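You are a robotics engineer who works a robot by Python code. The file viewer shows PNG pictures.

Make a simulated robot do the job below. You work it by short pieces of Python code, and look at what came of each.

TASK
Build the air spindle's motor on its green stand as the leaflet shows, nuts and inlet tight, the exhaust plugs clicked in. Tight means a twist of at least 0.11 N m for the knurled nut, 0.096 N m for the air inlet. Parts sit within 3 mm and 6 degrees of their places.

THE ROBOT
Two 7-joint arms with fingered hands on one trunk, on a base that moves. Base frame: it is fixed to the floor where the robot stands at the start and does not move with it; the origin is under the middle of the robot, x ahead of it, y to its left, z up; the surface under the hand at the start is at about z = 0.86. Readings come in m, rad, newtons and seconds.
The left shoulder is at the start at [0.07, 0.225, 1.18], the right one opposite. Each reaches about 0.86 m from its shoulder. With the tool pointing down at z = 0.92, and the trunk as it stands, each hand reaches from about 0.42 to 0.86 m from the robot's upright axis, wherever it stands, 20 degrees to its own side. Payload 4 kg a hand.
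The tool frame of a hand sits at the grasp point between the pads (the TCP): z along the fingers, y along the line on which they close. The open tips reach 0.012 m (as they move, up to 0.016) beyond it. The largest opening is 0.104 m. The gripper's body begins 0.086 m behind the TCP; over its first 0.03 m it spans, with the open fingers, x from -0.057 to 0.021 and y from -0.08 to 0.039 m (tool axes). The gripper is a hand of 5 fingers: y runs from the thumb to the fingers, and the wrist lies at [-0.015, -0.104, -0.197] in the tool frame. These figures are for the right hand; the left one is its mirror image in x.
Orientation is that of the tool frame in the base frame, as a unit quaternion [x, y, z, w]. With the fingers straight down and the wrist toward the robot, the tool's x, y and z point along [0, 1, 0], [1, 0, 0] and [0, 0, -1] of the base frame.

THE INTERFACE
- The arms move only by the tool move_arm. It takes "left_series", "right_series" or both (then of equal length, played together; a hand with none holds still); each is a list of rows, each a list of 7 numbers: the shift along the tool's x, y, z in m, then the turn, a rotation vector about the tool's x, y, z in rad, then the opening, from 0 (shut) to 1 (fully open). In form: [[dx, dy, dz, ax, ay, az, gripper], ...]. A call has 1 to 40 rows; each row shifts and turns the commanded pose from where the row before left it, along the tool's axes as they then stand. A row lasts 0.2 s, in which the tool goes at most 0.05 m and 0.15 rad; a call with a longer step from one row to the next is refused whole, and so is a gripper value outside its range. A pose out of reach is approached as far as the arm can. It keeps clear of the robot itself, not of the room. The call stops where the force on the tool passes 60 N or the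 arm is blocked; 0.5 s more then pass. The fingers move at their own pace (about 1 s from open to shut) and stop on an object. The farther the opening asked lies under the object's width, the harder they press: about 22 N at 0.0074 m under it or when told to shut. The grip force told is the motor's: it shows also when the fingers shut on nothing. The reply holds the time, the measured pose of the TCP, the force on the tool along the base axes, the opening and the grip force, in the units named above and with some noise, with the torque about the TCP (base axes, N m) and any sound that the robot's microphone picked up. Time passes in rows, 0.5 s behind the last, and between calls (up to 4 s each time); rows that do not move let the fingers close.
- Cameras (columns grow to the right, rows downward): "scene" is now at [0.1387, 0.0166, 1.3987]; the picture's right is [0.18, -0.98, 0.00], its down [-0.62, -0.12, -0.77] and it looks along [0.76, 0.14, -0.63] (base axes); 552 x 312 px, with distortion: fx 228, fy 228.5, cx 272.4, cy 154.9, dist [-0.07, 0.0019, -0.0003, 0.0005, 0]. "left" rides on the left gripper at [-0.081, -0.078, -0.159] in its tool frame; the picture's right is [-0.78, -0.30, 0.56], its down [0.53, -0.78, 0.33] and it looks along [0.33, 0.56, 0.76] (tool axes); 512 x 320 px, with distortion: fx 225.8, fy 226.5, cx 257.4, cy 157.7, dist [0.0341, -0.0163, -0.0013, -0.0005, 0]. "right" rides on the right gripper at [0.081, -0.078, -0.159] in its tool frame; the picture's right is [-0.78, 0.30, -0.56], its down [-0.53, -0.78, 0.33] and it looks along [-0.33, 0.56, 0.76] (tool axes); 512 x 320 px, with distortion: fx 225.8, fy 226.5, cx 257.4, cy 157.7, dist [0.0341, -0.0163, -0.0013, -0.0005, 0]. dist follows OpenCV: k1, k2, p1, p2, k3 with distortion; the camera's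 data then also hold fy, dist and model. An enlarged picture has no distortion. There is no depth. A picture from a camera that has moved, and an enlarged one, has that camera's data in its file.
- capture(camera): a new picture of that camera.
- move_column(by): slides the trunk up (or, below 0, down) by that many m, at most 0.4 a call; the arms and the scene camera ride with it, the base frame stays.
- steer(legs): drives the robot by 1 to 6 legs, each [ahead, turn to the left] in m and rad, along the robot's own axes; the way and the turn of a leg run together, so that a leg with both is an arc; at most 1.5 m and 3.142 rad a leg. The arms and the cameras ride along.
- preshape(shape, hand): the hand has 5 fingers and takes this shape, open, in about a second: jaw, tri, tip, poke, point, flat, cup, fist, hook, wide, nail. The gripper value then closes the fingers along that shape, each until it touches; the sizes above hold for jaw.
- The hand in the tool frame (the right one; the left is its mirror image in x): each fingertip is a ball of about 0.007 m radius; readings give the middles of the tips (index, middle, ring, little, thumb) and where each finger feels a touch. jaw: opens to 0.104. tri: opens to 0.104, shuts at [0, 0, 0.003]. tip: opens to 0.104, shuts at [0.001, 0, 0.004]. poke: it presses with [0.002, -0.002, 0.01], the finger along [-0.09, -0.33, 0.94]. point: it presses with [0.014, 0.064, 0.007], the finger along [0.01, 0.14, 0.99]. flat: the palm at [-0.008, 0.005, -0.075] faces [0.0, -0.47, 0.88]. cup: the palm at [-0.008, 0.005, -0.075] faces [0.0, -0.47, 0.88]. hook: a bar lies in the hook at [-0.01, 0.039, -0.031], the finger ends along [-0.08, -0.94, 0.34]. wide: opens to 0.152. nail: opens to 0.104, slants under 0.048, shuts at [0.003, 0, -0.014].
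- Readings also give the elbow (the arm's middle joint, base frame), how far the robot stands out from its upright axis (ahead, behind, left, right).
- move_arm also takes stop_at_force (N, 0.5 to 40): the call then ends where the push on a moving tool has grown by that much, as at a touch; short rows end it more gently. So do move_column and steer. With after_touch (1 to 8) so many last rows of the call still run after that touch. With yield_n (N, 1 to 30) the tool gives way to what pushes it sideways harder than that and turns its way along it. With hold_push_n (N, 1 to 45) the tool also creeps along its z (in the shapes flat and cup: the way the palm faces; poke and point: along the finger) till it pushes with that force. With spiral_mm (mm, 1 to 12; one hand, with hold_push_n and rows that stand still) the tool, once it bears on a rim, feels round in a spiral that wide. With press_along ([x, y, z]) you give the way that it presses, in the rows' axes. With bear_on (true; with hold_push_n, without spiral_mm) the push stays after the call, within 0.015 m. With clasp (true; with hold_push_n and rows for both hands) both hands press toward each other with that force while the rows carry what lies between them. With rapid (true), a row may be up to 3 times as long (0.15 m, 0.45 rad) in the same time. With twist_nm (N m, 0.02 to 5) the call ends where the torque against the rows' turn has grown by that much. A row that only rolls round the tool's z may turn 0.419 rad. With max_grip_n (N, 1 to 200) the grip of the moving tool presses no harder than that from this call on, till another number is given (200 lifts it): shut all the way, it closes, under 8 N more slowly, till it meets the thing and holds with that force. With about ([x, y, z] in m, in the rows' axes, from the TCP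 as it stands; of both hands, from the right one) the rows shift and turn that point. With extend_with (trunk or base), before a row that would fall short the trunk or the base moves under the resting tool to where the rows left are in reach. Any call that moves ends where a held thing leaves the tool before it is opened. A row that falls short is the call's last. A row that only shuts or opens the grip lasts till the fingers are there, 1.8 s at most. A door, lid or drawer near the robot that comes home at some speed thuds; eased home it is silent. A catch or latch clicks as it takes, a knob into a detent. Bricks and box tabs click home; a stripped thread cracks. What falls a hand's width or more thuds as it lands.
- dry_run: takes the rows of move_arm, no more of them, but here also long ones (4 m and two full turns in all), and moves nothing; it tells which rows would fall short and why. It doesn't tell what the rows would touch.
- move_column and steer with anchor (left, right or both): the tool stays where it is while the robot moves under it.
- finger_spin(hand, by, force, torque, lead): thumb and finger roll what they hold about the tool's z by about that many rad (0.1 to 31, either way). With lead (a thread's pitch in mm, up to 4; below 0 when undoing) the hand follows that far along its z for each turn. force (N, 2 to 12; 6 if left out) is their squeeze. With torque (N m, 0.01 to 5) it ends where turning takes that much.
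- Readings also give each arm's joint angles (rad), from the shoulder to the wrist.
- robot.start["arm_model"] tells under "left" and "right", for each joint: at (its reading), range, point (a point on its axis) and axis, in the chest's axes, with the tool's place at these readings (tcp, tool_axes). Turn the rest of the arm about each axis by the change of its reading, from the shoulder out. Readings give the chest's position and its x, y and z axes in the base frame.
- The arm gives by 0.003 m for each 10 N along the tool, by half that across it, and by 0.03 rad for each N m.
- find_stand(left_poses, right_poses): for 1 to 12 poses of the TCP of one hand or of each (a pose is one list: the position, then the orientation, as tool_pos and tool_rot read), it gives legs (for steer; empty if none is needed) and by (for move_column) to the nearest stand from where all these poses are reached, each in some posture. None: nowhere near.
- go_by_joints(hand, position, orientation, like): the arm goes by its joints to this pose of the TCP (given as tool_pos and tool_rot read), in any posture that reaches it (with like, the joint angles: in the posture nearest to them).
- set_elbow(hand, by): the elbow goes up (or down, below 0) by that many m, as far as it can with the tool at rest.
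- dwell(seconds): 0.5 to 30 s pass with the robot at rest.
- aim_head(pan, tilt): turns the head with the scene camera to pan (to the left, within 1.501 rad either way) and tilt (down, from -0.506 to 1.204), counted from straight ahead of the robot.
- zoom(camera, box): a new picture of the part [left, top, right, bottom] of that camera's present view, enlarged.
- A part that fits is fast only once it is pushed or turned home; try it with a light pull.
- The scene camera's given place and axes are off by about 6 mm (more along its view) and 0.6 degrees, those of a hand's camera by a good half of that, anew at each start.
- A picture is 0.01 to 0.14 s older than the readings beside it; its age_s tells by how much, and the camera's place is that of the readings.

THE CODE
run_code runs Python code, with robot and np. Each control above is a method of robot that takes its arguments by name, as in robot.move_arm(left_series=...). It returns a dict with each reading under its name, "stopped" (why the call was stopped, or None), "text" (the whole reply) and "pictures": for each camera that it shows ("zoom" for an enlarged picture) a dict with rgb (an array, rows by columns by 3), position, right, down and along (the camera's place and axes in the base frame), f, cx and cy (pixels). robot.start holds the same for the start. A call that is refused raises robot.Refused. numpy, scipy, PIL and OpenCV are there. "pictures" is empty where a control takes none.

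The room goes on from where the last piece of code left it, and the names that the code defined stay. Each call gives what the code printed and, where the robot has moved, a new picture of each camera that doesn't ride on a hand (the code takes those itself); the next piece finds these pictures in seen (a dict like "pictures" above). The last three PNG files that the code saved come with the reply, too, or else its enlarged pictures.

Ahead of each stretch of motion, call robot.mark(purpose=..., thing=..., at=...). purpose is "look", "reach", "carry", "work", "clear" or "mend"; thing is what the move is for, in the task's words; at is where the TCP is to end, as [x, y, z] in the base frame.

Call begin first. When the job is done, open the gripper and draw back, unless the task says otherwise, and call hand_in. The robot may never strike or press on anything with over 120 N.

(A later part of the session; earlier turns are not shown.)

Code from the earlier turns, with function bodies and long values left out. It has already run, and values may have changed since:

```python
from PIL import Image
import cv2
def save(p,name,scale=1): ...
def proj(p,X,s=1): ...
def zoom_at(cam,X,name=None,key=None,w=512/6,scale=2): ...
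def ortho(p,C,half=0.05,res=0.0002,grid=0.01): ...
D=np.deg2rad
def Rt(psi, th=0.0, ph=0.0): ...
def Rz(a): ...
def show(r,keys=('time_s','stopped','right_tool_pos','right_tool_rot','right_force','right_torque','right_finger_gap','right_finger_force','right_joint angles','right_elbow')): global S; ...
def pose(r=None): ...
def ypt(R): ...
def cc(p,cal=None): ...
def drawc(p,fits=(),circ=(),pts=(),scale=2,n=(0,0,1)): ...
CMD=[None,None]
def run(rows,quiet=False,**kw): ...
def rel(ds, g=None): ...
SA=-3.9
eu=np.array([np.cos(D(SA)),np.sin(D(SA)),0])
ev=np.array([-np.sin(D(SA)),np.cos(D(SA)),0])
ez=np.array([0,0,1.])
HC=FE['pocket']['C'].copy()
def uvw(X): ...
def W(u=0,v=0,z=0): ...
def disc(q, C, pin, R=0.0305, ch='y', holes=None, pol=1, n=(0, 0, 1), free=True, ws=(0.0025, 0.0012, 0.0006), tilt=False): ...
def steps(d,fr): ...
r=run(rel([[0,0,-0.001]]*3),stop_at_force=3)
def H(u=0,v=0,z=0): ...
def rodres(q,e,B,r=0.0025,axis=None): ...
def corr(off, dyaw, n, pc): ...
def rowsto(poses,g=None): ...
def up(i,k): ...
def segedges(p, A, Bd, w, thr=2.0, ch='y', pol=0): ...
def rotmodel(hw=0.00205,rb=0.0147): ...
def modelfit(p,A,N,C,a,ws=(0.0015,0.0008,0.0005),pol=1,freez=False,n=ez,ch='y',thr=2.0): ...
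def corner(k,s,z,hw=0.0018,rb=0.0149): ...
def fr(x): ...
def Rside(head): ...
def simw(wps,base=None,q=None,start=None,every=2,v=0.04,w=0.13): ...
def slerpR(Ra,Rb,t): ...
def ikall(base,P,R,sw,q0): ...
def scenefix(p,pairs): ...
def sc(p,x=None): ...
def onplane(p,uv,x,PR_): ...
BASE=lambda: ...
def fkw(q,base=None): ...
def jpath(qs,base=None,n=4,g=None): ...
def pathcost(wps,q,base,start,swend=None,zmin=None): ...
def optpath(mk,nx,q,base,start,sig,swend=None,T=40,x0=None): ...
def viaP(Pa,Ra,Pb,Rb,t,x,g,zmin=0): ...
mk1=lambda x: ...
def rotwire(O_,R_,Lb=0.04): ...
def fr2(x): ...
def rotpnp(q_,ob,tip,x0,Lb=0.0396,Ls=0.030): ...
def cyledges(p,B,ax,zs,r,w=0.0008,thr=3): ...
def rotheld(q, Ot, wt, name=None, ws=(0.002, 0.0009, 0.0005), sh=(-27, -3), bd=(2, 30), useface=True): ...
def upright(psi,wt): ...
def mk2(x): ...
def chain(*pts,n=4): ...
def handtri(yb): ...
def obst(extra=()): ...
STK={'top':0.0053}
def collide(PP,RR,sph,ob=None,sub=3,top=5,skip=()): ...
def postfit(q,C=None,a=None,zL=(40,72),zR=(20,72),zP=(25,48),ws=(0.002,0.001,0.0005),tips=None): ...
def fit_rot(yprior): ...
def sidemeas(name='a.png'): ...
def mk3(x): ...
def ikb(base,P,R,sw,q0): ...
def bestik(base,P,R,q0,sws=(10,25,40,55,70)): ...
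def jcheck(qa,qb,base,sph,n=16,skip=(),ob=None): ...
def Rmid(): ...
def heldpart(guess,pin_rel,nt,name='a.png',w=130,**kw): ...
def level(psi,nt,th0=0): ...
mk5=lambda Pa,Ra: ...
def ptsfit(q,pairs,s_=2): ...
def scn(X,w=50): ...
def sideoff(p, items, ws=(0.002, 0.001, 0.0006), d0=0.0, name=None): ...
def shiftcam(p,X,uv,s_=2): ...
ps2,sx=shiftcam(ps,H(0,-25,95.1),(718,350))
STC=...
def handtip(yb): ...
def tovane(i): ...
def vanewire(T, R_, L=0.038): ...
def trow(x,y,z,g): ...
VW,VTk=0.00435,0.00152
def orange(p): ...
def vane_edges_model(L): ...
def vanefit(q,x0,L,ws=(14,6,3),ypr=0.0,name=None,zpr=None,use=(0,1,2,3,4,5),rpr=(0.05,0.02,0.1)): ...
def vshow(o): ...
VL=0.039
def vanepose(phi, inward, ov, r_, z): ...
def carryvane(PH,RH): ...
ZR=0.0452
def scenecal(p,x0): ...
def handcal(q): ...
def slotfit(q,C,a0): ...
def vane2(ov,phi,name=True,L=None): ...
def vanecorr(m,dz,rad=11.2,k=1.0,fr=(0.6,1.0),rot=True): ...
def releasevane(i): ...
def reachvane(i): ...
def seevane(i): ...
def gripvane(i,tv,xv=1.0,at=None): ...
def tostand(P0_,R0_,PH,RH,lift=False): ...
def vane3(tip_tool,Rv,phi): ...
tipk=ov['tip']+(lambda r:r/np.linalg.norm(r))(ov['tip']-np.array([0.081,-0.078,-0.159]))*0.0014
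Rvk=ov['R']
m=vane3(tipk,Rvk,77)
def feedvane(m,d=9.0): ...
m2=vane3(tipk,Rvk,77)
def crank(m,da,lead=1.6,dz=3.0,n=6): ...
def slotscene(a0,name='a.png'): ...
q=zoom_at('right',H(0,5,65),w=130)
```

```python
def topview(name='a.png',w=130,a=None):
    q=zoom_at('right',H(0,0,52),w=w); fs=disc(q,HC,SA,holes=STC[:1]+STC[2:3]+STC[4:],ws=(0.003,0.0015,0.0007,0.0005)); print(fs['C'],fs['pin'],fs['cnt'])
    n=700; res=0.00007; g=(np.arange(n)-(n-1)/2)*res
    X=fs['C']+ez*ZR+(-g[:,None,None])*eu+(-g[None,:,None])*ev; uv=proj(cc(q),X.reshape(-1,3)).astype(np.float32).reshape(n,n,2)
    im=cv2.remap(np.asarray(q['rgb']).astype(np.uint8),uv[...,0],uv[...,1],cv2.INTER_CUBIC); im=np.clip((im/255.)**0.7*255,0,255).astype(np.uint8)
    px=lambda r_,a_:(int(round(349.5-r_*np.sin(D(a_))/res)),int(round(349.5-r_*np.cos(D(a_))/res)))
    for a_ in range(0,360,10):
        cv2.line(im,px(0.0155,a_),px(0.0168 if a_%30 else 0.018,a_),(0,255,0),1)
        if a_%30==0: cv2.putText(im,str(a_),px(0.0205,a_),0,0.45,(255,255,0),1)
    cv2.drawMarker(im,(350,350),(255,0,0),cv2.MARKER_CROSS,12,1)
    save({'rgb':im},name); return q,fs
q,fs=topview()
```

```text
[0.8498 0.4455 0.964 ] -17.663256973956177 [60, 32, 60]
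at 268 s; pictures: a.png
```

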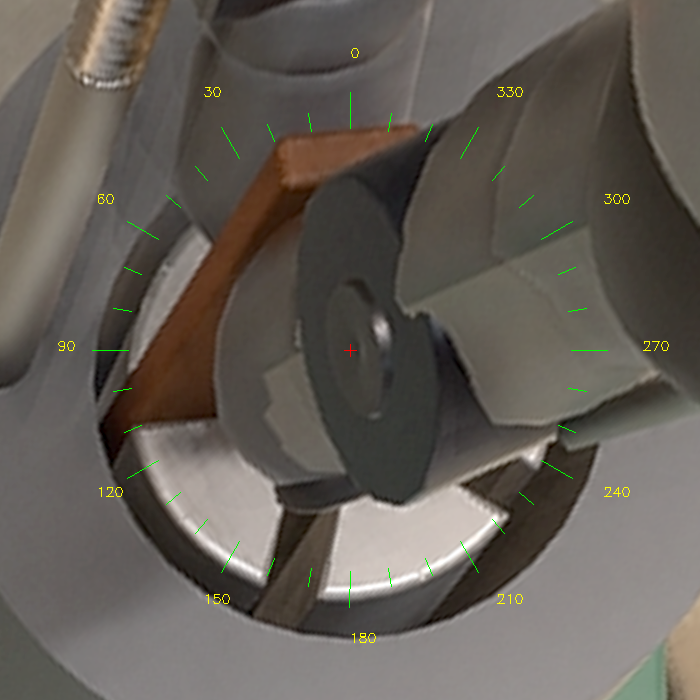

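```python
et_=np.array([-np.sin(D(SA+102)),np.cos(D(SA+102)),0])
r_=run(rel([et_*0.001,et_*0.001],0.0),stop_at_force=4)
q,fs=releasevane(1); Image.open('a.png').save('b.png'); q,fs=topview(w=100)
fr_=slotfit(q,fs['C'],106); print(fr_['a']-fs['pin'],fr_['n'],uvw(fr_['C']-fs['C'])*1e3)
```

```text
time_s 269.5 | stopped None | right_tool_pos [0.8457, 0.4555, 1.0346] | right_force [1.6, 0.1, -0.1] | right_torque [-0.02, 0.0, 0.03] | right_finger_gap 0.0 | right_finger_force 5.0 | right_joint angles [1.267, 1.148, -1.545, 1.381, -2.382, 1.101, -1.682] | 
  >> right_touch: [[0.001, 0.0025, 0.0044], -, -, -, [0.0005, -0.0007, 0.002]]
  >> right joints allow a turn about the tool's z of: [1.396, -0.873]
  >> stops so far: 1
  meas-cmd mm [0.1 0.  0.8] deg [-0.03  0.11  0.11] ypt [-3.67, 0.77, -3.7] swivel,clear (7.1, 0.13)
time_s 271.6 | stopped None | right_tool_pos [0.8443, 0.4564, 1.0772] | right_force [-0.2, 0.4, -0.2] | right_torque [0.01, 0.04, 0.01] | right_finger_gap 0.0079 | right_finger_force 0.1 | right_joint angles [1.332, 1.178, -1.51, 1.429, -2.349, 1.183, -1.74] | 
  >> right joints allow a turn about the tool's z of: [1.396, -0.873]
  >> stops so far: 1
  meas-cmd mm [-1.3  0.9  0.2] deg [-0.04 -0.05  0.19] ypt [-3.6, 0.77, -3.87] swivel,clear (3.8, 0.14)
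[0.8487 0.4452 0.9647] -17.822002325178733 [82, 31, 63]
100.73670454844262 67 [-0.7109 -0.0457 45.2   ]
at 272 s; pictures: scene, b.png, a.png
```

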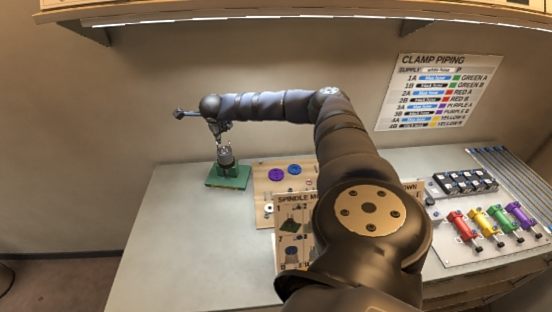

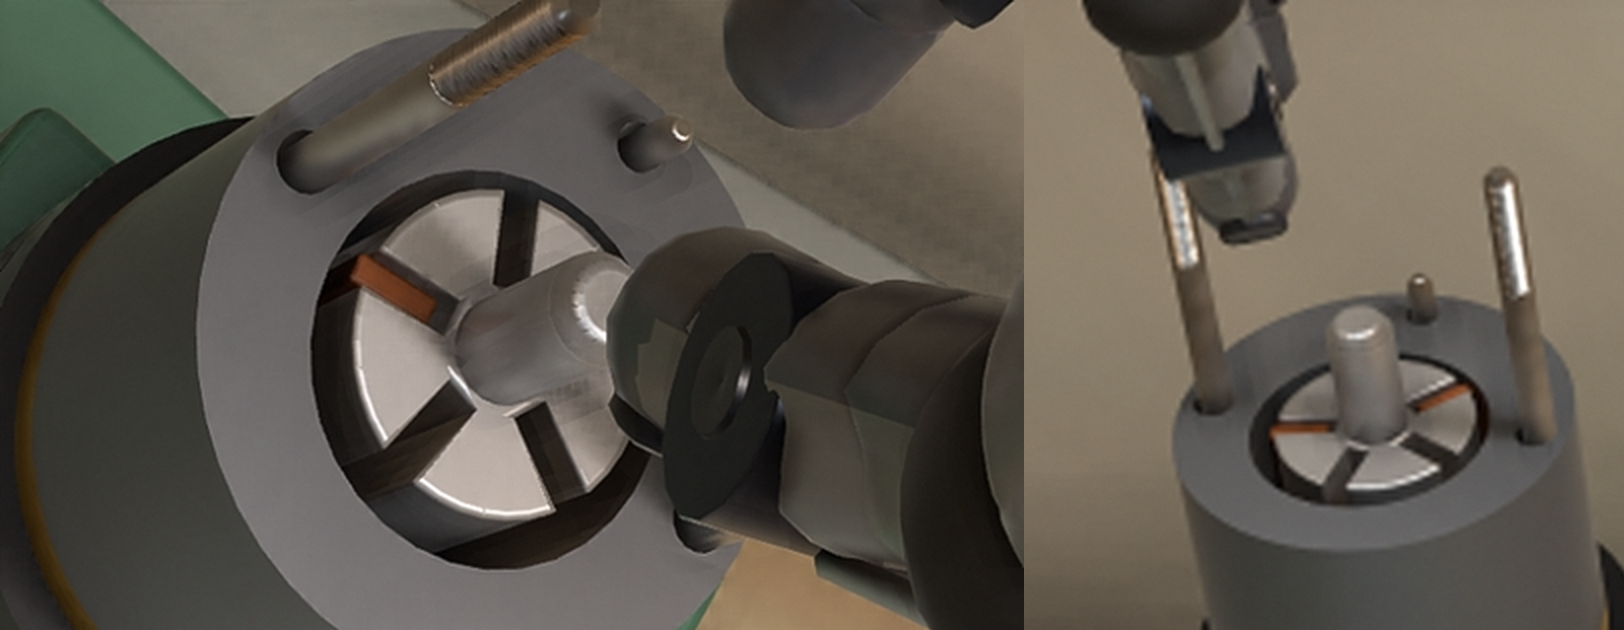

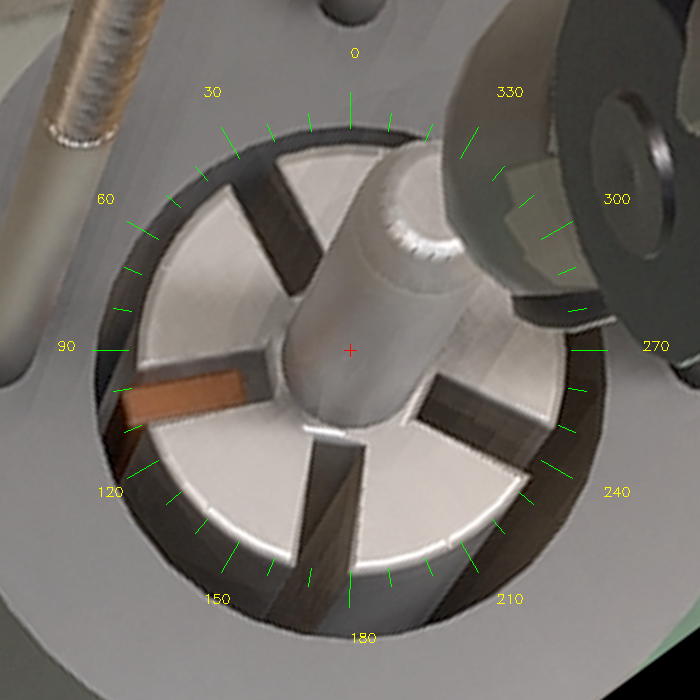

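```python
r_=reachvane(2); tv=seevane(2); Image.open('a.png').save('b.png')
assert np.hypot(tv[0],tv[1])<4
ov=gripvane(2,tv,-0.3,H(-5,-10,72))
```

```text
{'n': 26, 'mg': np.float64(0.23), 'elb': np.float64(-0.046), 'clr': np.float64(0.098), 'err': np.float64(0.0), 'wall': np.float64(0.057), 'sw': 44, 'q': array([ 0.88,  1.6 , -1.73,  1.32, -0.95,  1.35,  0.35])} [('rodL', np.float64(10.9), 1, [1.0, 15.0, 4.0]), ('v3', np.float64(12.0), 26, [1.0, 15.0, 4.0])]
time_s 277.4 | stopped None | right_tool_pos [0.6165, 0.1262, 0.9252] | right_force [-0.5, -0.1, 0.0] | right_torque [0.01, 0.02, 0.0] | right_finger_gap 0.0128 | right_finger_force 0.1 | right_joint angles [0.805, 1.592, -1.662, 1.312, -0.956, 1.344, 0.356] | 
  >> right joints allow a turn about the tool's z of: [4.014, -2.618]
  >> stops so far: 1
  meas-cmd mm [ 1.1  1.  -1. ] deg [-0.09 -0.4  -0.04] ypt [176.76, 0.07, 0.41] swivel,clear (43.3, 0.103)
expected [-1.53  0.73 18.32] top [-1.61  1.01 18.32] rot [-0.1  0.1 -0.1] edge -0.87 tip [-1.6   1.03 34.32] [24, 10, 3] 0.07
time_s 279.3 | stopped None | right_tool_pos [0.6138, 0.1262, 0.9046] | right_force [-1.9, 0.2, -0.4] | right_torque [-0.01, 0.05, -0.03] | right_finger_gap 0.0001 | right_finger_force 4.9 | right_joint angles [0.777, 1.548, -1.681, 1.272, -0.935, 1.307, 0.333] | 
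  >> right_mean force: [0.0, 0.18, 0.22]
  >> right_touch: [[0.0016, -0.0021, 0.0038], -, -, -, [0.0011, -0.0045, 0.0026]]
  >> right joints allow a turn about the tool's z of: [3.665, -2.618]
  >> stops so far: 1
  meas-cmd mm [-1.6 -0.3 -0.5] deg [-0.06 -0.1  -0.03] ypt [176.76, 0.07, 0.25] swivel,clear (45.6, 0.094)
[[0.0016, -0.0021, 0.0038], None, None, None, [0.0011, -0.0045, 0.0026]]
time_s 280.4 | stopped None | right_tool_pos [0.6153, 0.128, 0.9319] | right_force [0.3, 0.1, 0.2] | right_torque [0.01, 0.01, -0.01] | right_finger_gap 0.0001 | right_finger_force 5.0 | right_joint angles [0.801, 1.607, -1.642, 1.335, -0.967, 1.351, 0.37] | 
  >> right_touch: [[0.0016, -0.0013, 0.0044], -, -, -, [0.0004, -0.0047, 0.0035]]
  >> right joints allow a turn about the tool's z of: [4.014, -2.618]
  >> stops so far: 1
  meas-cmd mm [-0.1  1.5  1.8] deg [-0.06 -0.26 -0.03] ypt [176.76, 0.07, 0.41] swivel,clear (42.5, 0.105)
[[0.0016, -0.0013, 0.0044], None, None, None, [0.0004, -0.0047, 0.0035]]
top [-3.02  0.31  4.65] rot [ -0.5   0.3 -10. ] edge -0.07 tip [-2.81  0.61 43.65] [21, 5, 10, 4, 5, 2] 0.52
at 280 s; pictures: scene, b.png, a.png
```

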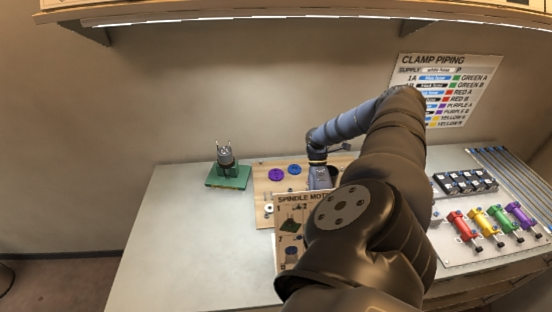

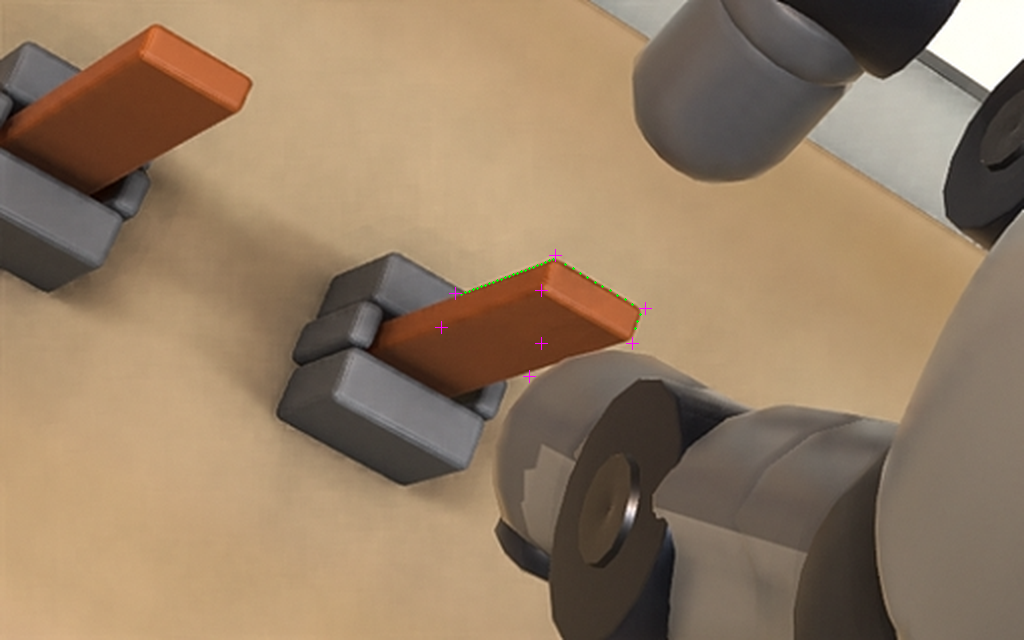

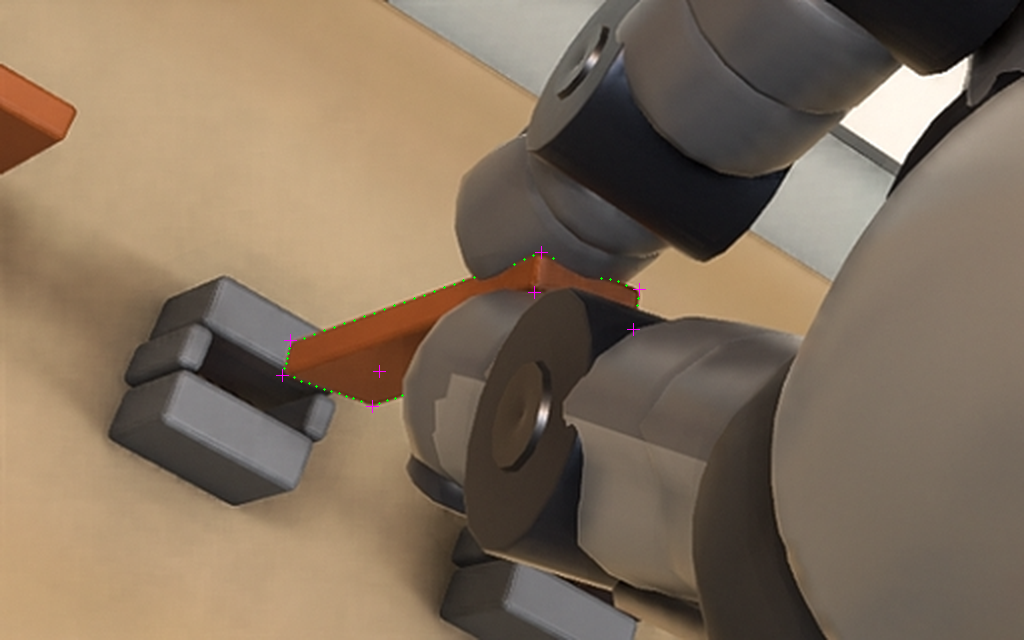

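```python
import inspect
P,R=pose(); q=zoom_at('right',P+R@np.array([0,0,0.014]),w=85.4)
res_=[]
for ypr in(-0.0015,-0.0023,-0.003):
    best=None
    for rx in(0.03,-0.03,0.09):
      for rz in (0,-0.17):
        o=vanefit(q,[-0.001,ypr,-0.001,rx,0,rz],VL,ypr=ypr)
        if best is None or sum(o['cnt'])>sum(best['cnt']): best=o
    o=vanefit(q,best['x'],VL,ypr=ypr,name='a.png' if ypr==-0.0023 else None); vshow(o); res_.append(o)
ps=sc(scn(P+R@np.array([0,0,0.02]),38),sx)
o=res_[1]
pts=[o['Pq']+o['Rq']@(o['x'][:3]+o['R']@np.array([a*VW,b*VTk,z])) for z in(0,VL) for a,b in((1,1),(1,-1),(-1,-1),(-1,1))]
save({'rgb':drawc(ps,pts=pts)},'b.png')
```

```text
top [-1.03 -1.54  0.72] rot [ -0.8  -0.3 -10.1] edge -0.48 tip [-1.17 -0.97 39.71] [21, 5, 10, 4, 5, 2] 0.4
top [-0.11 -2.38 -1.06] rot [ -1.   -0.6 -10.2] edge -0.72 tip [-0.44 -1.68 37.93] [21, 5, 10, 4, 5, 2] 0.37
top [ 0.71 -3.12 -2.64] rot [-1.1 -0.8 -9.9] edge -1.01 tip [ 0.23 -2.34 36.35] [20, 5, 10, 4, 5, 2] 0.34
at 280 s; pictures: a.png, b.png
```

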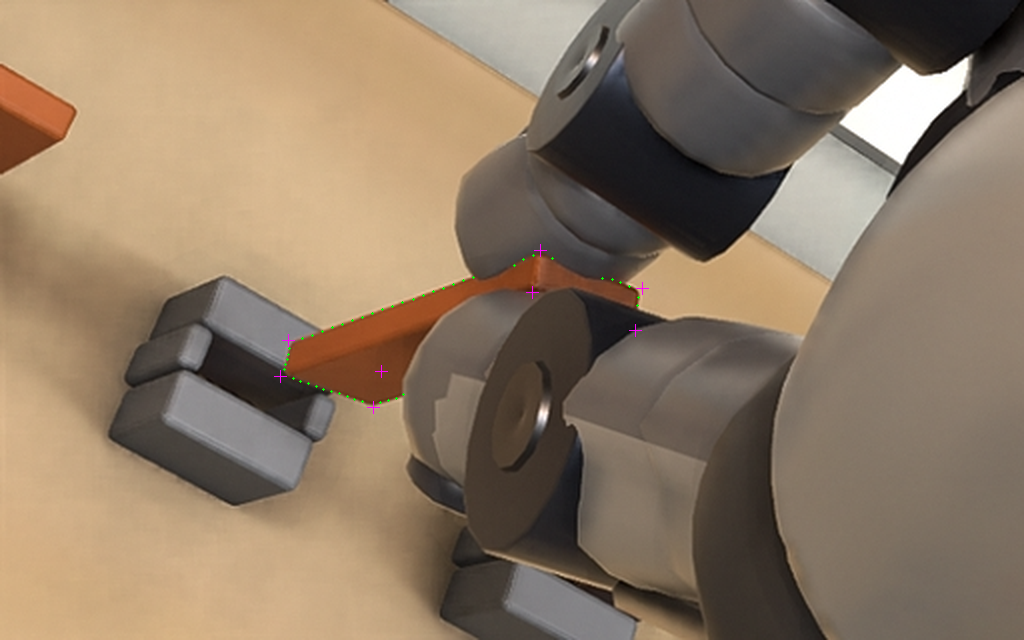

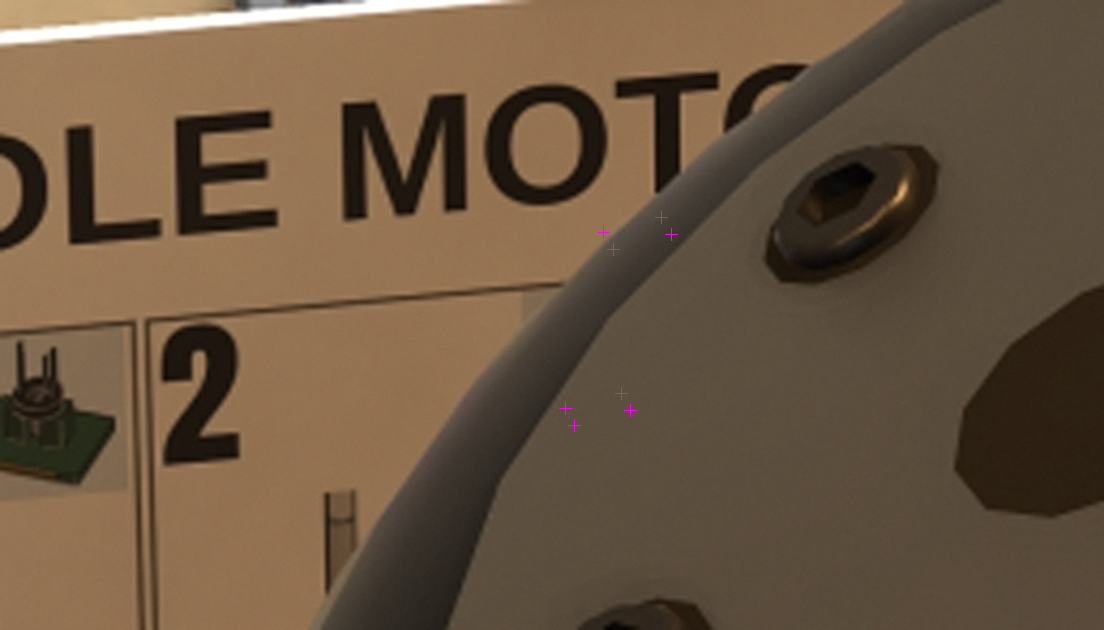

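```python
YPR=-0.0025
ov=vanefit(q,res_[1]['x'],VL,ypr=YPR); vshow(ov)
src=inspect.getsource(vane2).replace('ypr=0.0003','ypr=YPR'); exec(src)
print(STK)
phi=-115.3
for z in(53,36,33):
    PH,RH=vanepose(phi,True,ov,11.2,z); PH=PH+W(-0.7,0,0)
    print(z,ypt(RH),uvw(PH-HC)*1e3,collide([PH],[RH],[(c+np.array([0,-3,0])*(1 if False else 0),r_) for c,r_ in handtip(7)] if False else handtip(7),top=3))
```

```text
top [ 0.1  -2.6  -1.49] rot [ -1.   -0.7 -10.2] edge -0.72 tip [-0.27 -1.85 37.5 ] [21, 5, 10, 4, 5, 2] 0.37
{'top': 0.0453}
53 (np.float64(-53.01), np.float64(0.55), np.float64(1.1)) [ -3.4481 -11.6874  90.4557] []
36 (np.float64(-53.01), np.float64(0.55), np.float64(1.1)) [ -3.4481 -11.6874  73.4557] []
33 (np.float64(-53.01), np.float64(0.55), np.float64(1.1)) [ -3.4481 -11.6874  70.4557] []
at 280 s; pictures: none, as the robot has not moved
```

```python
def handtip2(yb,oy):
    s=handtip(yb).copy(); m_=s[:,2]>-0.020; k_=np.abs(s[:,0])<0.008; s[m_&k_,1]+=oy*1e-3; return s
for z in(53,36,33):
    PH,RH=vanepose(phi,True,ov,11.2,z); PH=PH+W(-0.7,0,0)
    print(z,collide([PH+ez*0.02,PH],[RH,RH],handtip2(6.5,-3.3),top=3))
# cranked poses
for da in(15,30,40):
    PH,RH=vanepose(phi+da,True,ov,11.2,33); PH=PH+W(-0.7,0,0)
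    print('crank',da,collide([PH+ez*0.003,PH],[RH,RH],handtip2(6.5,-3.3),top=3), collide([PH+ez*0.04,PH],[RH,RH],handtip2(11,-1.5),top=2))
```

```text
53 [('rodR', np.float64(0.8), 1, [2.0, 9.0, -6.0]), ('rodL', np.float64(21.7), 1, [0.0, -17.0, -10.0]), ('housing', np.float64(34.1), 1, [1.0, 3.0, 4.0])]
36 [('rodR', np.float64(0.8), 1, [-10.0, 14.0, -31.0]), ('housing', np.float64(17.1), 1, [1.0, 3.0, 4.0]), ('rodL', np.float64(18.6), 1, [2.0, -21.0, -30.0])]
33 [('rodR', np.float64(-2.1), 1, [-10.0, 14.0, -31.0]), ('housing', np.float64(14.1), 1, [1.0, 3.0, 4.0]), ('rodL', np.float64(17.8), 1, [2.0, -21.0, -30.0])]
crank 15 [('rodR', np.float64(1.3), 1, [-10.0, 14.0, -31.0]), ('housing', np.float64(14.1), 1, [1.0, 3.0, 4.0]), ('pin', np.float64(19.9), 1, [1.0, 3.0, 4.0])] [('rodR', np.float64(1.3), 1, [-10.0, 14.0, -31.0]), ('housing', np.float64(14.0), 1, [1.0, 10.0, 4.0])]
crank 30 [('rodR', np.float64(4.4), 1, [-10.0, 7.0, -36.0]), ('housing', np.float64(14.1), 1, [1.0, 3.0, 4.0]), ('pin', np.float64(17.1), 1, [1.0, 3.0, 4.0])] [('rodR', np.float64(4.4), 1, [-10.0, 7.0, -36.0]), ('pin', np.float64(13.3), 1, [1.0, 10.0, 4.0])]
crank 40 [('rodR', np.float64(5.3), 1, [0.0, -11.0, 3.0]), ('housing', np.float64(14.1), 1, [1.0, 3.0, 4.0]), ('pin', np.float64(15.4), 1, [1.0, 3.0, 4.0])] [('rodR', np.float64(6.4), 1, [0.0, -14.0, 3.0]), ('pin', np.float64(11.2), 1, [1.0, 10.0, 4.0])]
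at 280 s; pictures: none, as the robot has not moved
```

```python
PH,RH=vanepose(phi+2,True,ov,11.0,57); PH0,_=vanepose(phi,True,ov,11.0,57)
X=H(11*np.cos(D(phi))-0.7,11*np.sin(D(phi)),57); PH=X-RH@ov['tip']
print(collide([PH+ez*0.02,PH],[RH,RH],handtip2(6.5,-3.3),top=3))
r=carryvane(PH,RH); print(r['stopped'],r.get('right_touch'),r['right_force'])
m=vane2(ov,phi); vshow(m['o'])
```

```text
[('rodR', np.float64(1.8), 1, [2.0, 7.0, -2.0]), ('rodL', np.float64(22.4), 1, [0.0, -15.0, -6.0]), ('housing', np.float64(38.1), 1, [1.0, 3.0, 4.0])]
Traceback (most recent call last):
  File "code202", line 4, in <module>
    r=carryvane(PH,RH); print(r['stopped'],r.get('right_touch'),r['right_force'])
  File "code180", line 5, in carryvane
    inf=pathcost(w3,np.array(S['right_joint angles']),BASE(),(CMD[0].copy(),CMD[1].copy()))[1]; assert inf['mg']>0.08 and inf['clr']>0.05 and inf['err']<0.002 and inf['elb']<0.01,inf
                                                                                                       ^^^^^^^^^^^^^^^^^^^^^^^^^^^^^^^^^^^^^^^^^^^^^^^^^^^^^^^^^^^^^^^^^^^^^^^^^^^
AssertionError: {'n': 21, 'mg': np.float64(0.06), 'elb': np.float64(-0.045), 'clr': np.float64(0.091), 'err': np.float64(0.0), 'wall': np.float64(0.078), 'sw': -2, 'q': array([ 1.33,  0.96, -1.41,  1.1 , -2.27,  1.67, -1.24])}
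at 280 s; pictures: none, as the robot has not moved
```

```python
w3=tostand(CMD[0],CMD[1],PH,RH); top=PH.copy(); top[2]=HC[2]+0.113; w3=w3[:3]+[(top,RH,0)]
oo=simw(w3,base=BASE(),q=np.array(S['right_joint angles']),start=(CMD[0].copy(),CMD[1].copy()),every=1)
```

```text
0 [0.618 0.129 0.939]   q [ 0.81  1.63 -1.63  1.36 -1.01  1.37  0.36] sw 41 clr 0.107 err 0.0000 elbow [0.51 0.05 1.35]
1 [0.623 0.134 0.957]   q [ 0.84  1.65 -1.58  1.43 -1.11  1.42  0.34] sw 37 clr 0.100 err 0.0000 elbow [0.51 0.05 1.36]
2 [0.629 0.14  0.972]   q [ 0.87  1.67 -1.54  1.49 -1.2   1.46  0.32] sw 33 clr 0.093 err 0.0000 elbow [0.51 0.04 1.36]
3 [0.636 0.147 0.983]   q [ 0.88  1.67 -1.51  1.53 -1.27  1.51  0.28] sw 30 clr 0.091 err 0.0000 elbow [0.51 0.04 1.36]
4 [0.644 0.155 0.992]   q [ 0.9   1.66 -1.47  1.55 -1.34  1.55  0.22] sw 27 clr 0.093 err 0.0000 elbow [0.51 0.05 1.36]
5 [0.653 0.165 1.   ]   q [ 0.92  1.65 -1.44  1.56 -1.41  1.6   0.16] sw 25 clr 0.096 err 0.0000 elbow [0.51 0.05 1.36]
6 [0.663 0.176 1.007]   q [ 0.94  1.62 -1.42  1.57 -1.47  1.64  0.09] sw 22 clr 0.102 err 0.0000 elbow [0.52 0.05 1.35]
7 [0.674 0.188 1.013]   q [ 0.96  1.6  -1.39  1.57 -1.53  1.68  0.02] sw 19 clr 0.108 err 0.0000 elbow [0.52 0.06 1.35]
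8 [0.685 0.201 1.019]   q [ 0.98  1.57 -1.37  1.57 -1.6   1.71 -0.06] sw 17 clr 0.115 err 0.0000 elbow [0.53 0.07 1.35]
9 [0.697 0.216 1.024]   q [ 1.    1.53 -1.35  1.57 -1.66  1.74 -0.14] sw 14 clr 0.123 err 0.0000 elbow [0.53 0.07 1.34]
10 [0.709 0.232 1.03 ]   q [ 1.02  1.5  -1.34  1.56 -1.72  1.77 -0.23] sw 12 clr 0.132 err 0.0000 elbow [0.54 0.08 1.34]
11 [0.72  0.249 1.036]   q [ 1.05  1.46 -1.32  1.55 -1.78  1.79 -0.33] sw 9 clr 0.140 err 0.0000 elbow [0.54 0.09 1.33]
12 [0.732 0.268 1.043]   q [ 1.07  1.42 -1.31  1.54 -1.84  1.8  -0.42] sw 7 clr 0.143 err 0.0000 elbow [0.55 0.1  1.33]
13 [0.743 0.294 1.052]   q [ 1.11  1.35 -1.3   1.51 -1.91  1.84 -0.51] sw 4 clr 0.137 err 0.0000 elbow [0.56 0.12 1.32]
14 [0.754 0.335 1.063]   q [ 1.17  1.25 -1.3   1.46 -1.98  1.9  -0.59] sw 0 clr 0.131 err 0.0000 elbow [0.57 0.16 1.31]
15 [0.765 0.38  1.074]   q [ 1.23  1.12 -1.31  1.37 -2.05  1.94 -0.68] sw -3 clr 0.127 err 0.0000 elbow [0.58 0.2  1.31]
16 [0.777 0.419 1.083]   q [ 1.29  1.01 -1.34  1.28 -2.12  1.95 -0.79] sw -4 clr 0.127 err 0.0000 elbow [0.59 0.23 1.3 ]
17 [0.791 0.44  1.088]   q [ 1.32  0.95 -1.37  1.2  -2.17  1.91 -0.91] sw -5 clr 0.129 err 0.0000 elbow [0.59 0.25 1.31]
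18 [0.808 0.441 1.087]   q [ 1.33  0.95 -1.39  1.17 -2.22  1.84 -1.04] sw -4 clr 0.131 err 0.0000 elbow [0.59 0.25 1.31]
19 [0.831 0.438 1.081]   q [ 1.34  0.95 -1.41  1.13 -2.25  1.73 -1.17] sw -2 clr 0.131 err 0.0000 elbow [0.59 0.25 1.31]
20 [0.844 0.434 1.077]   q [ 1.33  0.96 -1.42  1.1  -2.27  1.67 -1.24] sw -2 clr 0.131 err 0.0000 elbow [0.59 0.25 1.31]
at 280 s; pictures: none, as the robot has not moved
```

```python
def tostand(P0_,R0_,PH,RH,lift=False):
    psiH=ypt(RH)[0]; top=PH.copy(); top[2]=HC[2]+0.113; v_=uvw(PH-HC)[1]*1e3
    return [(P0_+[0.018,0.018,0.05],Rt(-162,0,4),0),(np.array([0.735,0.5*(P0_[1]+0.42),1.045]),Rt(-100,0,10),0),(H(-52,v_-8,124),Rt(psiH-13,0,6),0),(top+W(-6,0,3),RH,0),(PH,RH,0)]
r=carryvane(PH,RH); print(r['stopped'],r.get('right_touch'),r['right_force'])
m=vane2(ov,phi); vshow(m['o'])
```

```text
time_s 285.1 | stopped None | right_tool_pos [0.8442, 0.4336, 1.0587] | right_force [-0.5, -0.6, 0.0] | right_torque [-0.01, -0.01, 0.03] | right_finger_gap 0.0001 | right_finger_force 5.1 | right_joint angles [1.335, 0.946, -1.485, 1.08, -2.236, 1.618, -1.208] | 
  >> right_touch: [[0.0013, 0.0004, 0.0039], -, -, -, [0.0006, -0.0031, 0.0032]]
  >> right joints allow a turn about the tool's z of: [0.698, -1.571]
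  >> stops so far: 1
  meas-cmd mm [ 0.3 -0.6  0.2] deg [ 0.21 -0.13  0.16] ypt [-50.84, 0.78, 1.18] swivel,clear (1.3, 0.131)
None [[0.0013, 0.0004, 0.0039], None, None, None, [0.0006, -0.0031, 0.0032]] [-0.5, -0.6, 0.0]
slot -115.9 (n 68) rotor off [-0.41 -0.02] | rad,tan,gap: hand [10.09 -2.25 14.43] both [11.22 -1.48 11.87] yaw -0.6 lean [0.1 5.1] | t 2.9 [-0.46, 0.59, 0.07] 23 e 0.41 [81, 35, 26, 16, 52] [18, 5, 6, 4, 3, 3]
top [ 1.55 -1.99 -3.82] rot [ 4.1 -1.1 -6.9] edge -1.36 tip [ 0.65 -4.71 35.08] [18, 5, 6, 4, 3, 3] 0.59
at 285 s; pictures: scene, a.png
```

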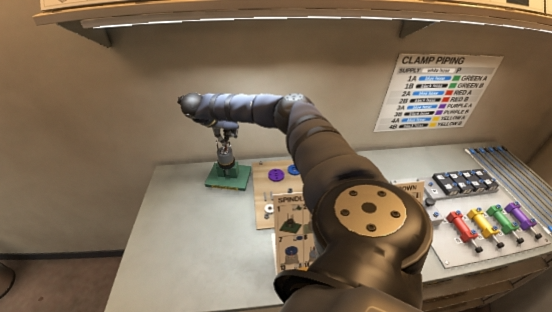

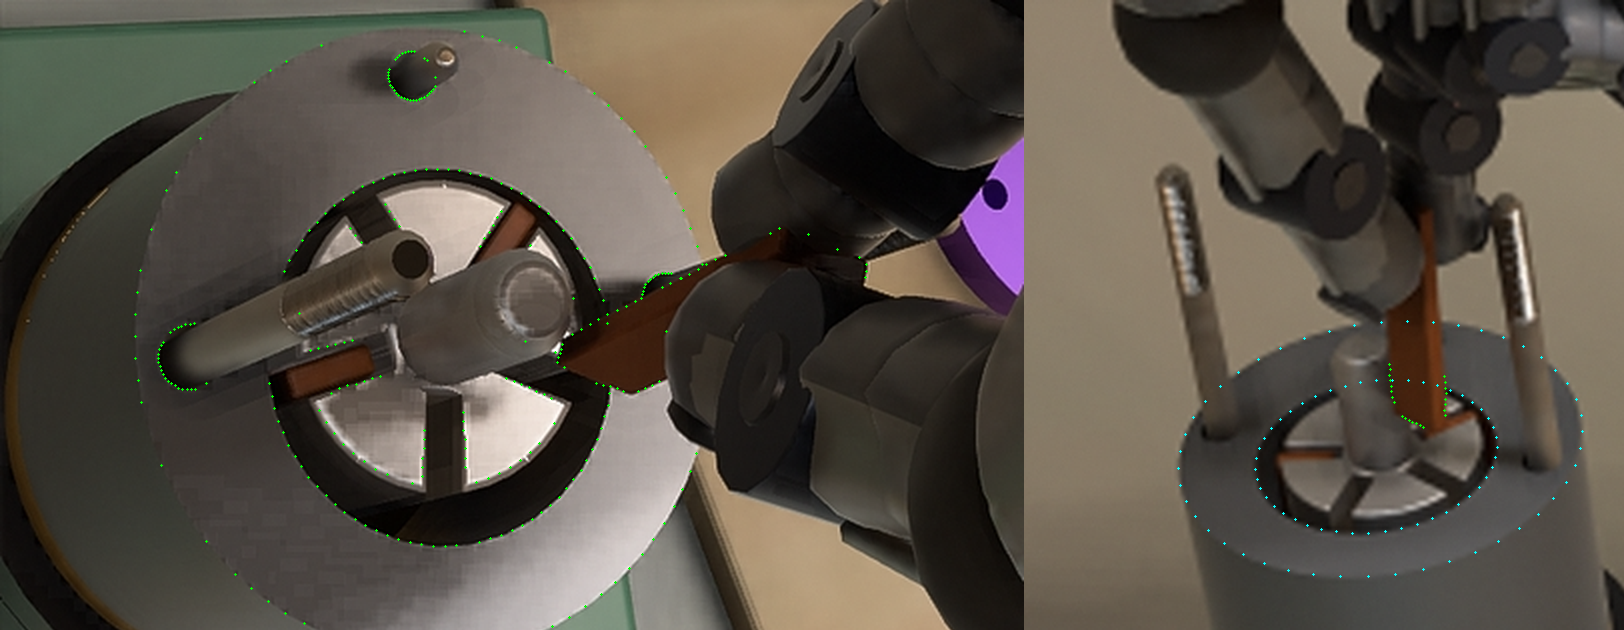

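```python
YPR=-0.0008
o0=dict(ov); o0['x']=np.array([0.0001,-0.001,-0.0015,0.0,-0.012,-0.15,0])
m=vane2(o0,phi); vshow(m['o'])
m=vane2(m['o'],phi); vshow(m['o']); print(m['tip_tool']*1e3)
mm=vane3(m['tip_tool'],m['o']['R'],phi)
```

```text
slot -115.9 (n 71) rotor off [-0.42 -0.02] | rad,tan,gap: hand [11.72 -1.1  11.01] both [11.25 -1.43 12.08] yaw 1.4 lean [0.3 5.2] | t -1.2 [-0.03, -0.01, 0.14] 23 e 0.41 [80, 34, 26, 15, 54] [19, 5, 9, 4, 7, 3]
top [-0.11 -0.52 -0.42] rot [ 4.1 -0.8 -9. ] edge -0.3 tip [-0.87 -3.29 38.47] [19, 5, 9, 4, 7, 3] 0.54
slot -115.9 (n 68) rotor off [-0.41 -0.02] | rad,tan,gap: hand [11.8  -1.07 10.9 ] both [11.28 -1.43 12.08] yaw 2.1 lean [0.2 5.1] | t -1.3 [0.05, -0.06, 0.05] 23 e 0.40 [80, 34, 26, 16, 51] [21, 4, 9, 4, 5, 3]
top [-0.12 -0.53 -0.34] rot [ 4.1 -0.8 -9.6] edge -0.19 tip [-0.92 -3.25 38.55] [21, 4, 9, 4, 5, 3] 0.56
[-0.4384 -3.6989 37.3837]
slot -115.7 (n 63) rotor off [-0.32  0.02] rad,tan,gap [11.37 -1.48 11.93] yaw 1.9 [81, 20, 24, 13, 42]
at 285 s; pictures: a.png
```

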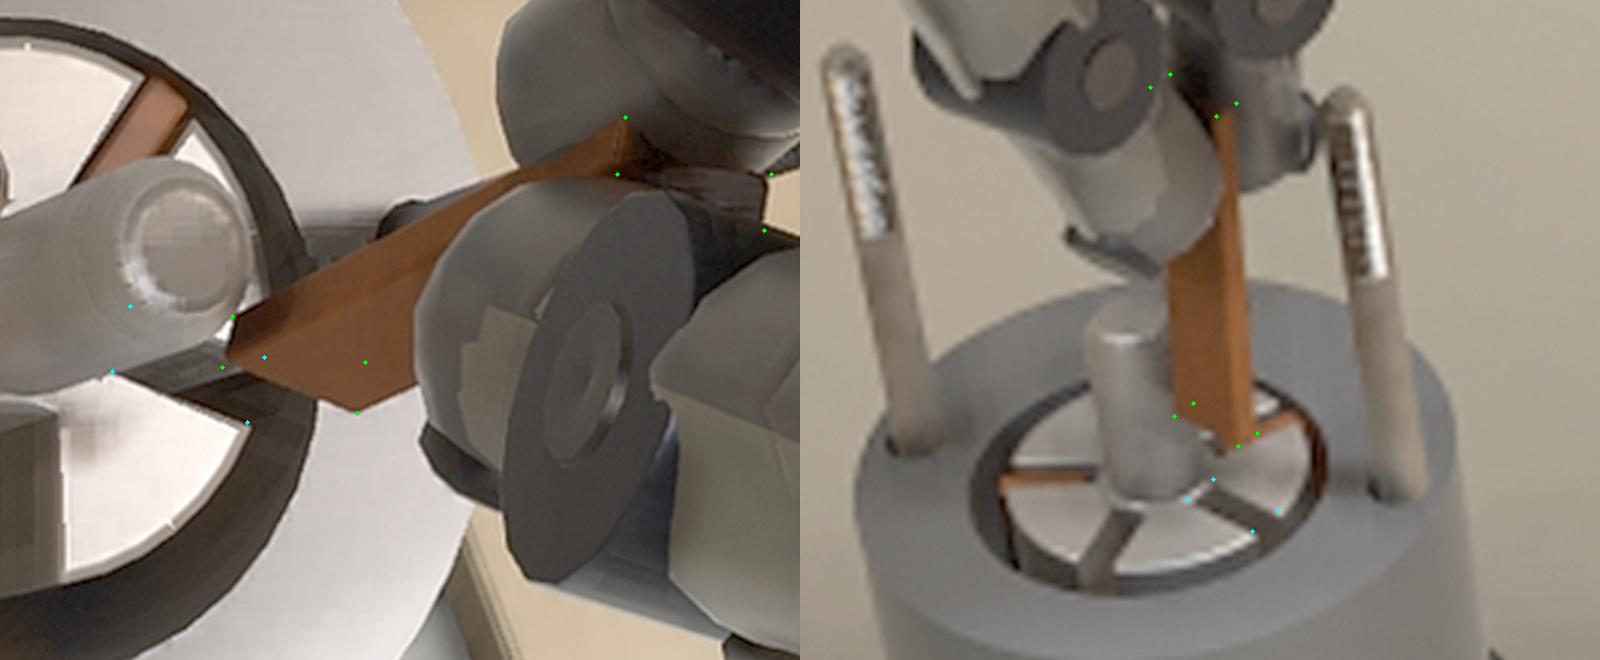

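```python
m['yaw']=0.0
ps_=vanecorr(m,7.5,rad=11.1,k=0.7,fr=(0.35,0.75,1.0))
# ease the turn in over the rows
P0,R0=CMD[0].copy(),CMD[1].copy(); pc=m['tip_tool']; X0=P0+R0@pc; X1=ps_[-1][0]+ps_[-1][1]@pc; R1=ps_[-1][1]
ps_=[]
for tr,tz in((0.5,0.3),(0.9,0.7),(1,1)):
    R_=slerpR(R0,R1,tr); X_=X0+(X1-X0)*np.array([tr,tr,tz]); ps_.append((X_-R_@pc,R_))
print(collide([P0]+[p for p,_ in ps_]+[ps_[-1][0]-ez*0.014],[R0]+[r_ for _,r_ in ps_]+[R1],handtip2(6.5,-1.5),top=2),ypt(R1))
r=run(rowsto(ps_),stop_at_force=3)
Rv_=m['o']['R']; m=vane2(m['o'],phi); vshow(m['o']); mm=vane3(m['tip_tool'],m['o']['R'],phi)
```

```text
[('rodR', np.float64(-0.7), 4, [-10.0, 22.0, -27.0]), ('housing', np.float64(17.4), 4, [1.0, 5.0, 4.0])] (np.float64(-50.96), np.float64(1.1), np.float64(-3.98))
time_s 286.1 | stopped None | right_tool_pos [0.8422, 0.4367, 1.0524] | right_force [0.8, 0.2, 0.5] | right_torque [0.01, 0.01, 0.01] | right_finger_gap 0.0001 | right_finger_force 4.9 | right_joint angles [1.323, 0.918, -1.52, 1.098, -2.3, 1.641, -1.148] | 
  >> right_touch: [[0.0015, 0.0006, 0.0038], -, -, -, [0.0005, -0.0031, 0.0035]]
  >> right joints allow a turn about the tool's z of: [0.698, -1.571]
  >> stops so far: 1
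  meas-cmd mm [-0.3  0.9  1.1] deg [0.14 0.13 0.08] ypt [-50.88, 1.08, -3.79] swivel,clear (2.9, 0.127)
slot -116.2 (n 61) rotor off [-0.4  -0.14] | rad,tan,gap: hand [11.18 -1.43  4.37] both [11.29 -1.34  4.13] yaw -2.2 lean [0.7 1.4] | t 0.3 [-1.53, 0.31, 0.17] 24 e 0.42 [79, 32, 27, 11, 60] [18, 5, 10, 4, 5, 3]
top [ 0.03 -0.39 -1.06] rot [ 5.2 -0.2 -4.9] edge -1.5 tip [-0.29 -3.93 37.78] [18, 5, 10, 4, 5, 3] 0.41
slot -115.8 (n 57) rotor off [-0.32  0.06] rad,tan,gap [11.51 -1.34  4.01] yaw -2.6 [78, 21, 26, 9, 32]
at 286 s; pictures: scene, a.png
```

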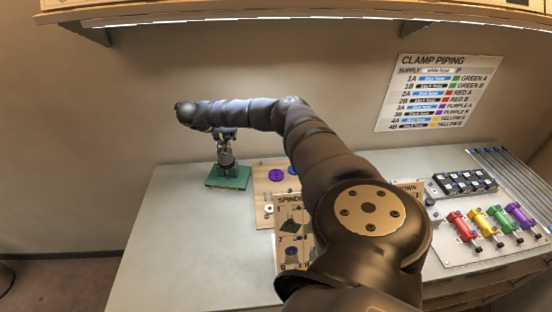

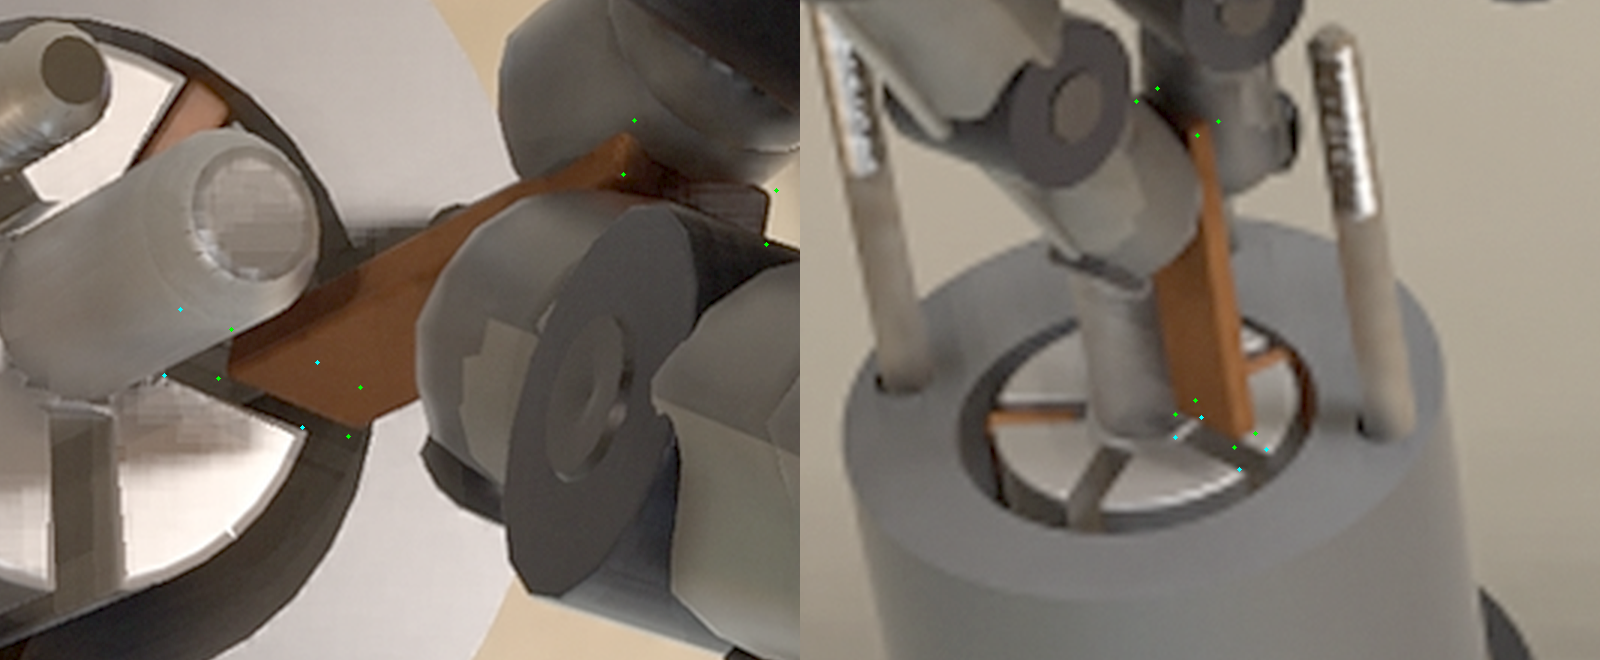

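```python
o0=dict(ov); o0['x']=np.array([-0.0001,-0.0006,-0.0005,0.07,-0.012,-0.16,0])
m=vane2(o0,phi); vshow(m['o'])
import shutil; shutil.copy('a.png','b.png')
mm=vane3(m['tip_tool'],m['o']['R'],phi)
```

```text
slot -116.2 (n 61) rotor off [-0.4  -0.14] | rad,tan,gap: hand [11.37 -1.28  4.09] both [11.32 -1.32  4.2 ] yaw -1.6 lean [0.6 1.2] | t -0.1 [-1.38, 0.36, 0.14] 24 e 0.42 [79, 32, 28, 11, 61] [19, 5, 10, 4, 3, 3]
top [-0.05 -0.43 -0.79] rot [ 4.9 -0.4 -5.5] edge -1.25 tip [-0.47 -3.78 38.07] [19, 5, 10, 4, 3, 3] 0.52
slot -115.8 (n 56) rotor off [-0.32  0.04] rad,tan,gap [11.54 -1.33  4.06] yaw -2.0 [78, 21, 27, 7, 30]
at 286 s; pictures: b.png, a.png
```

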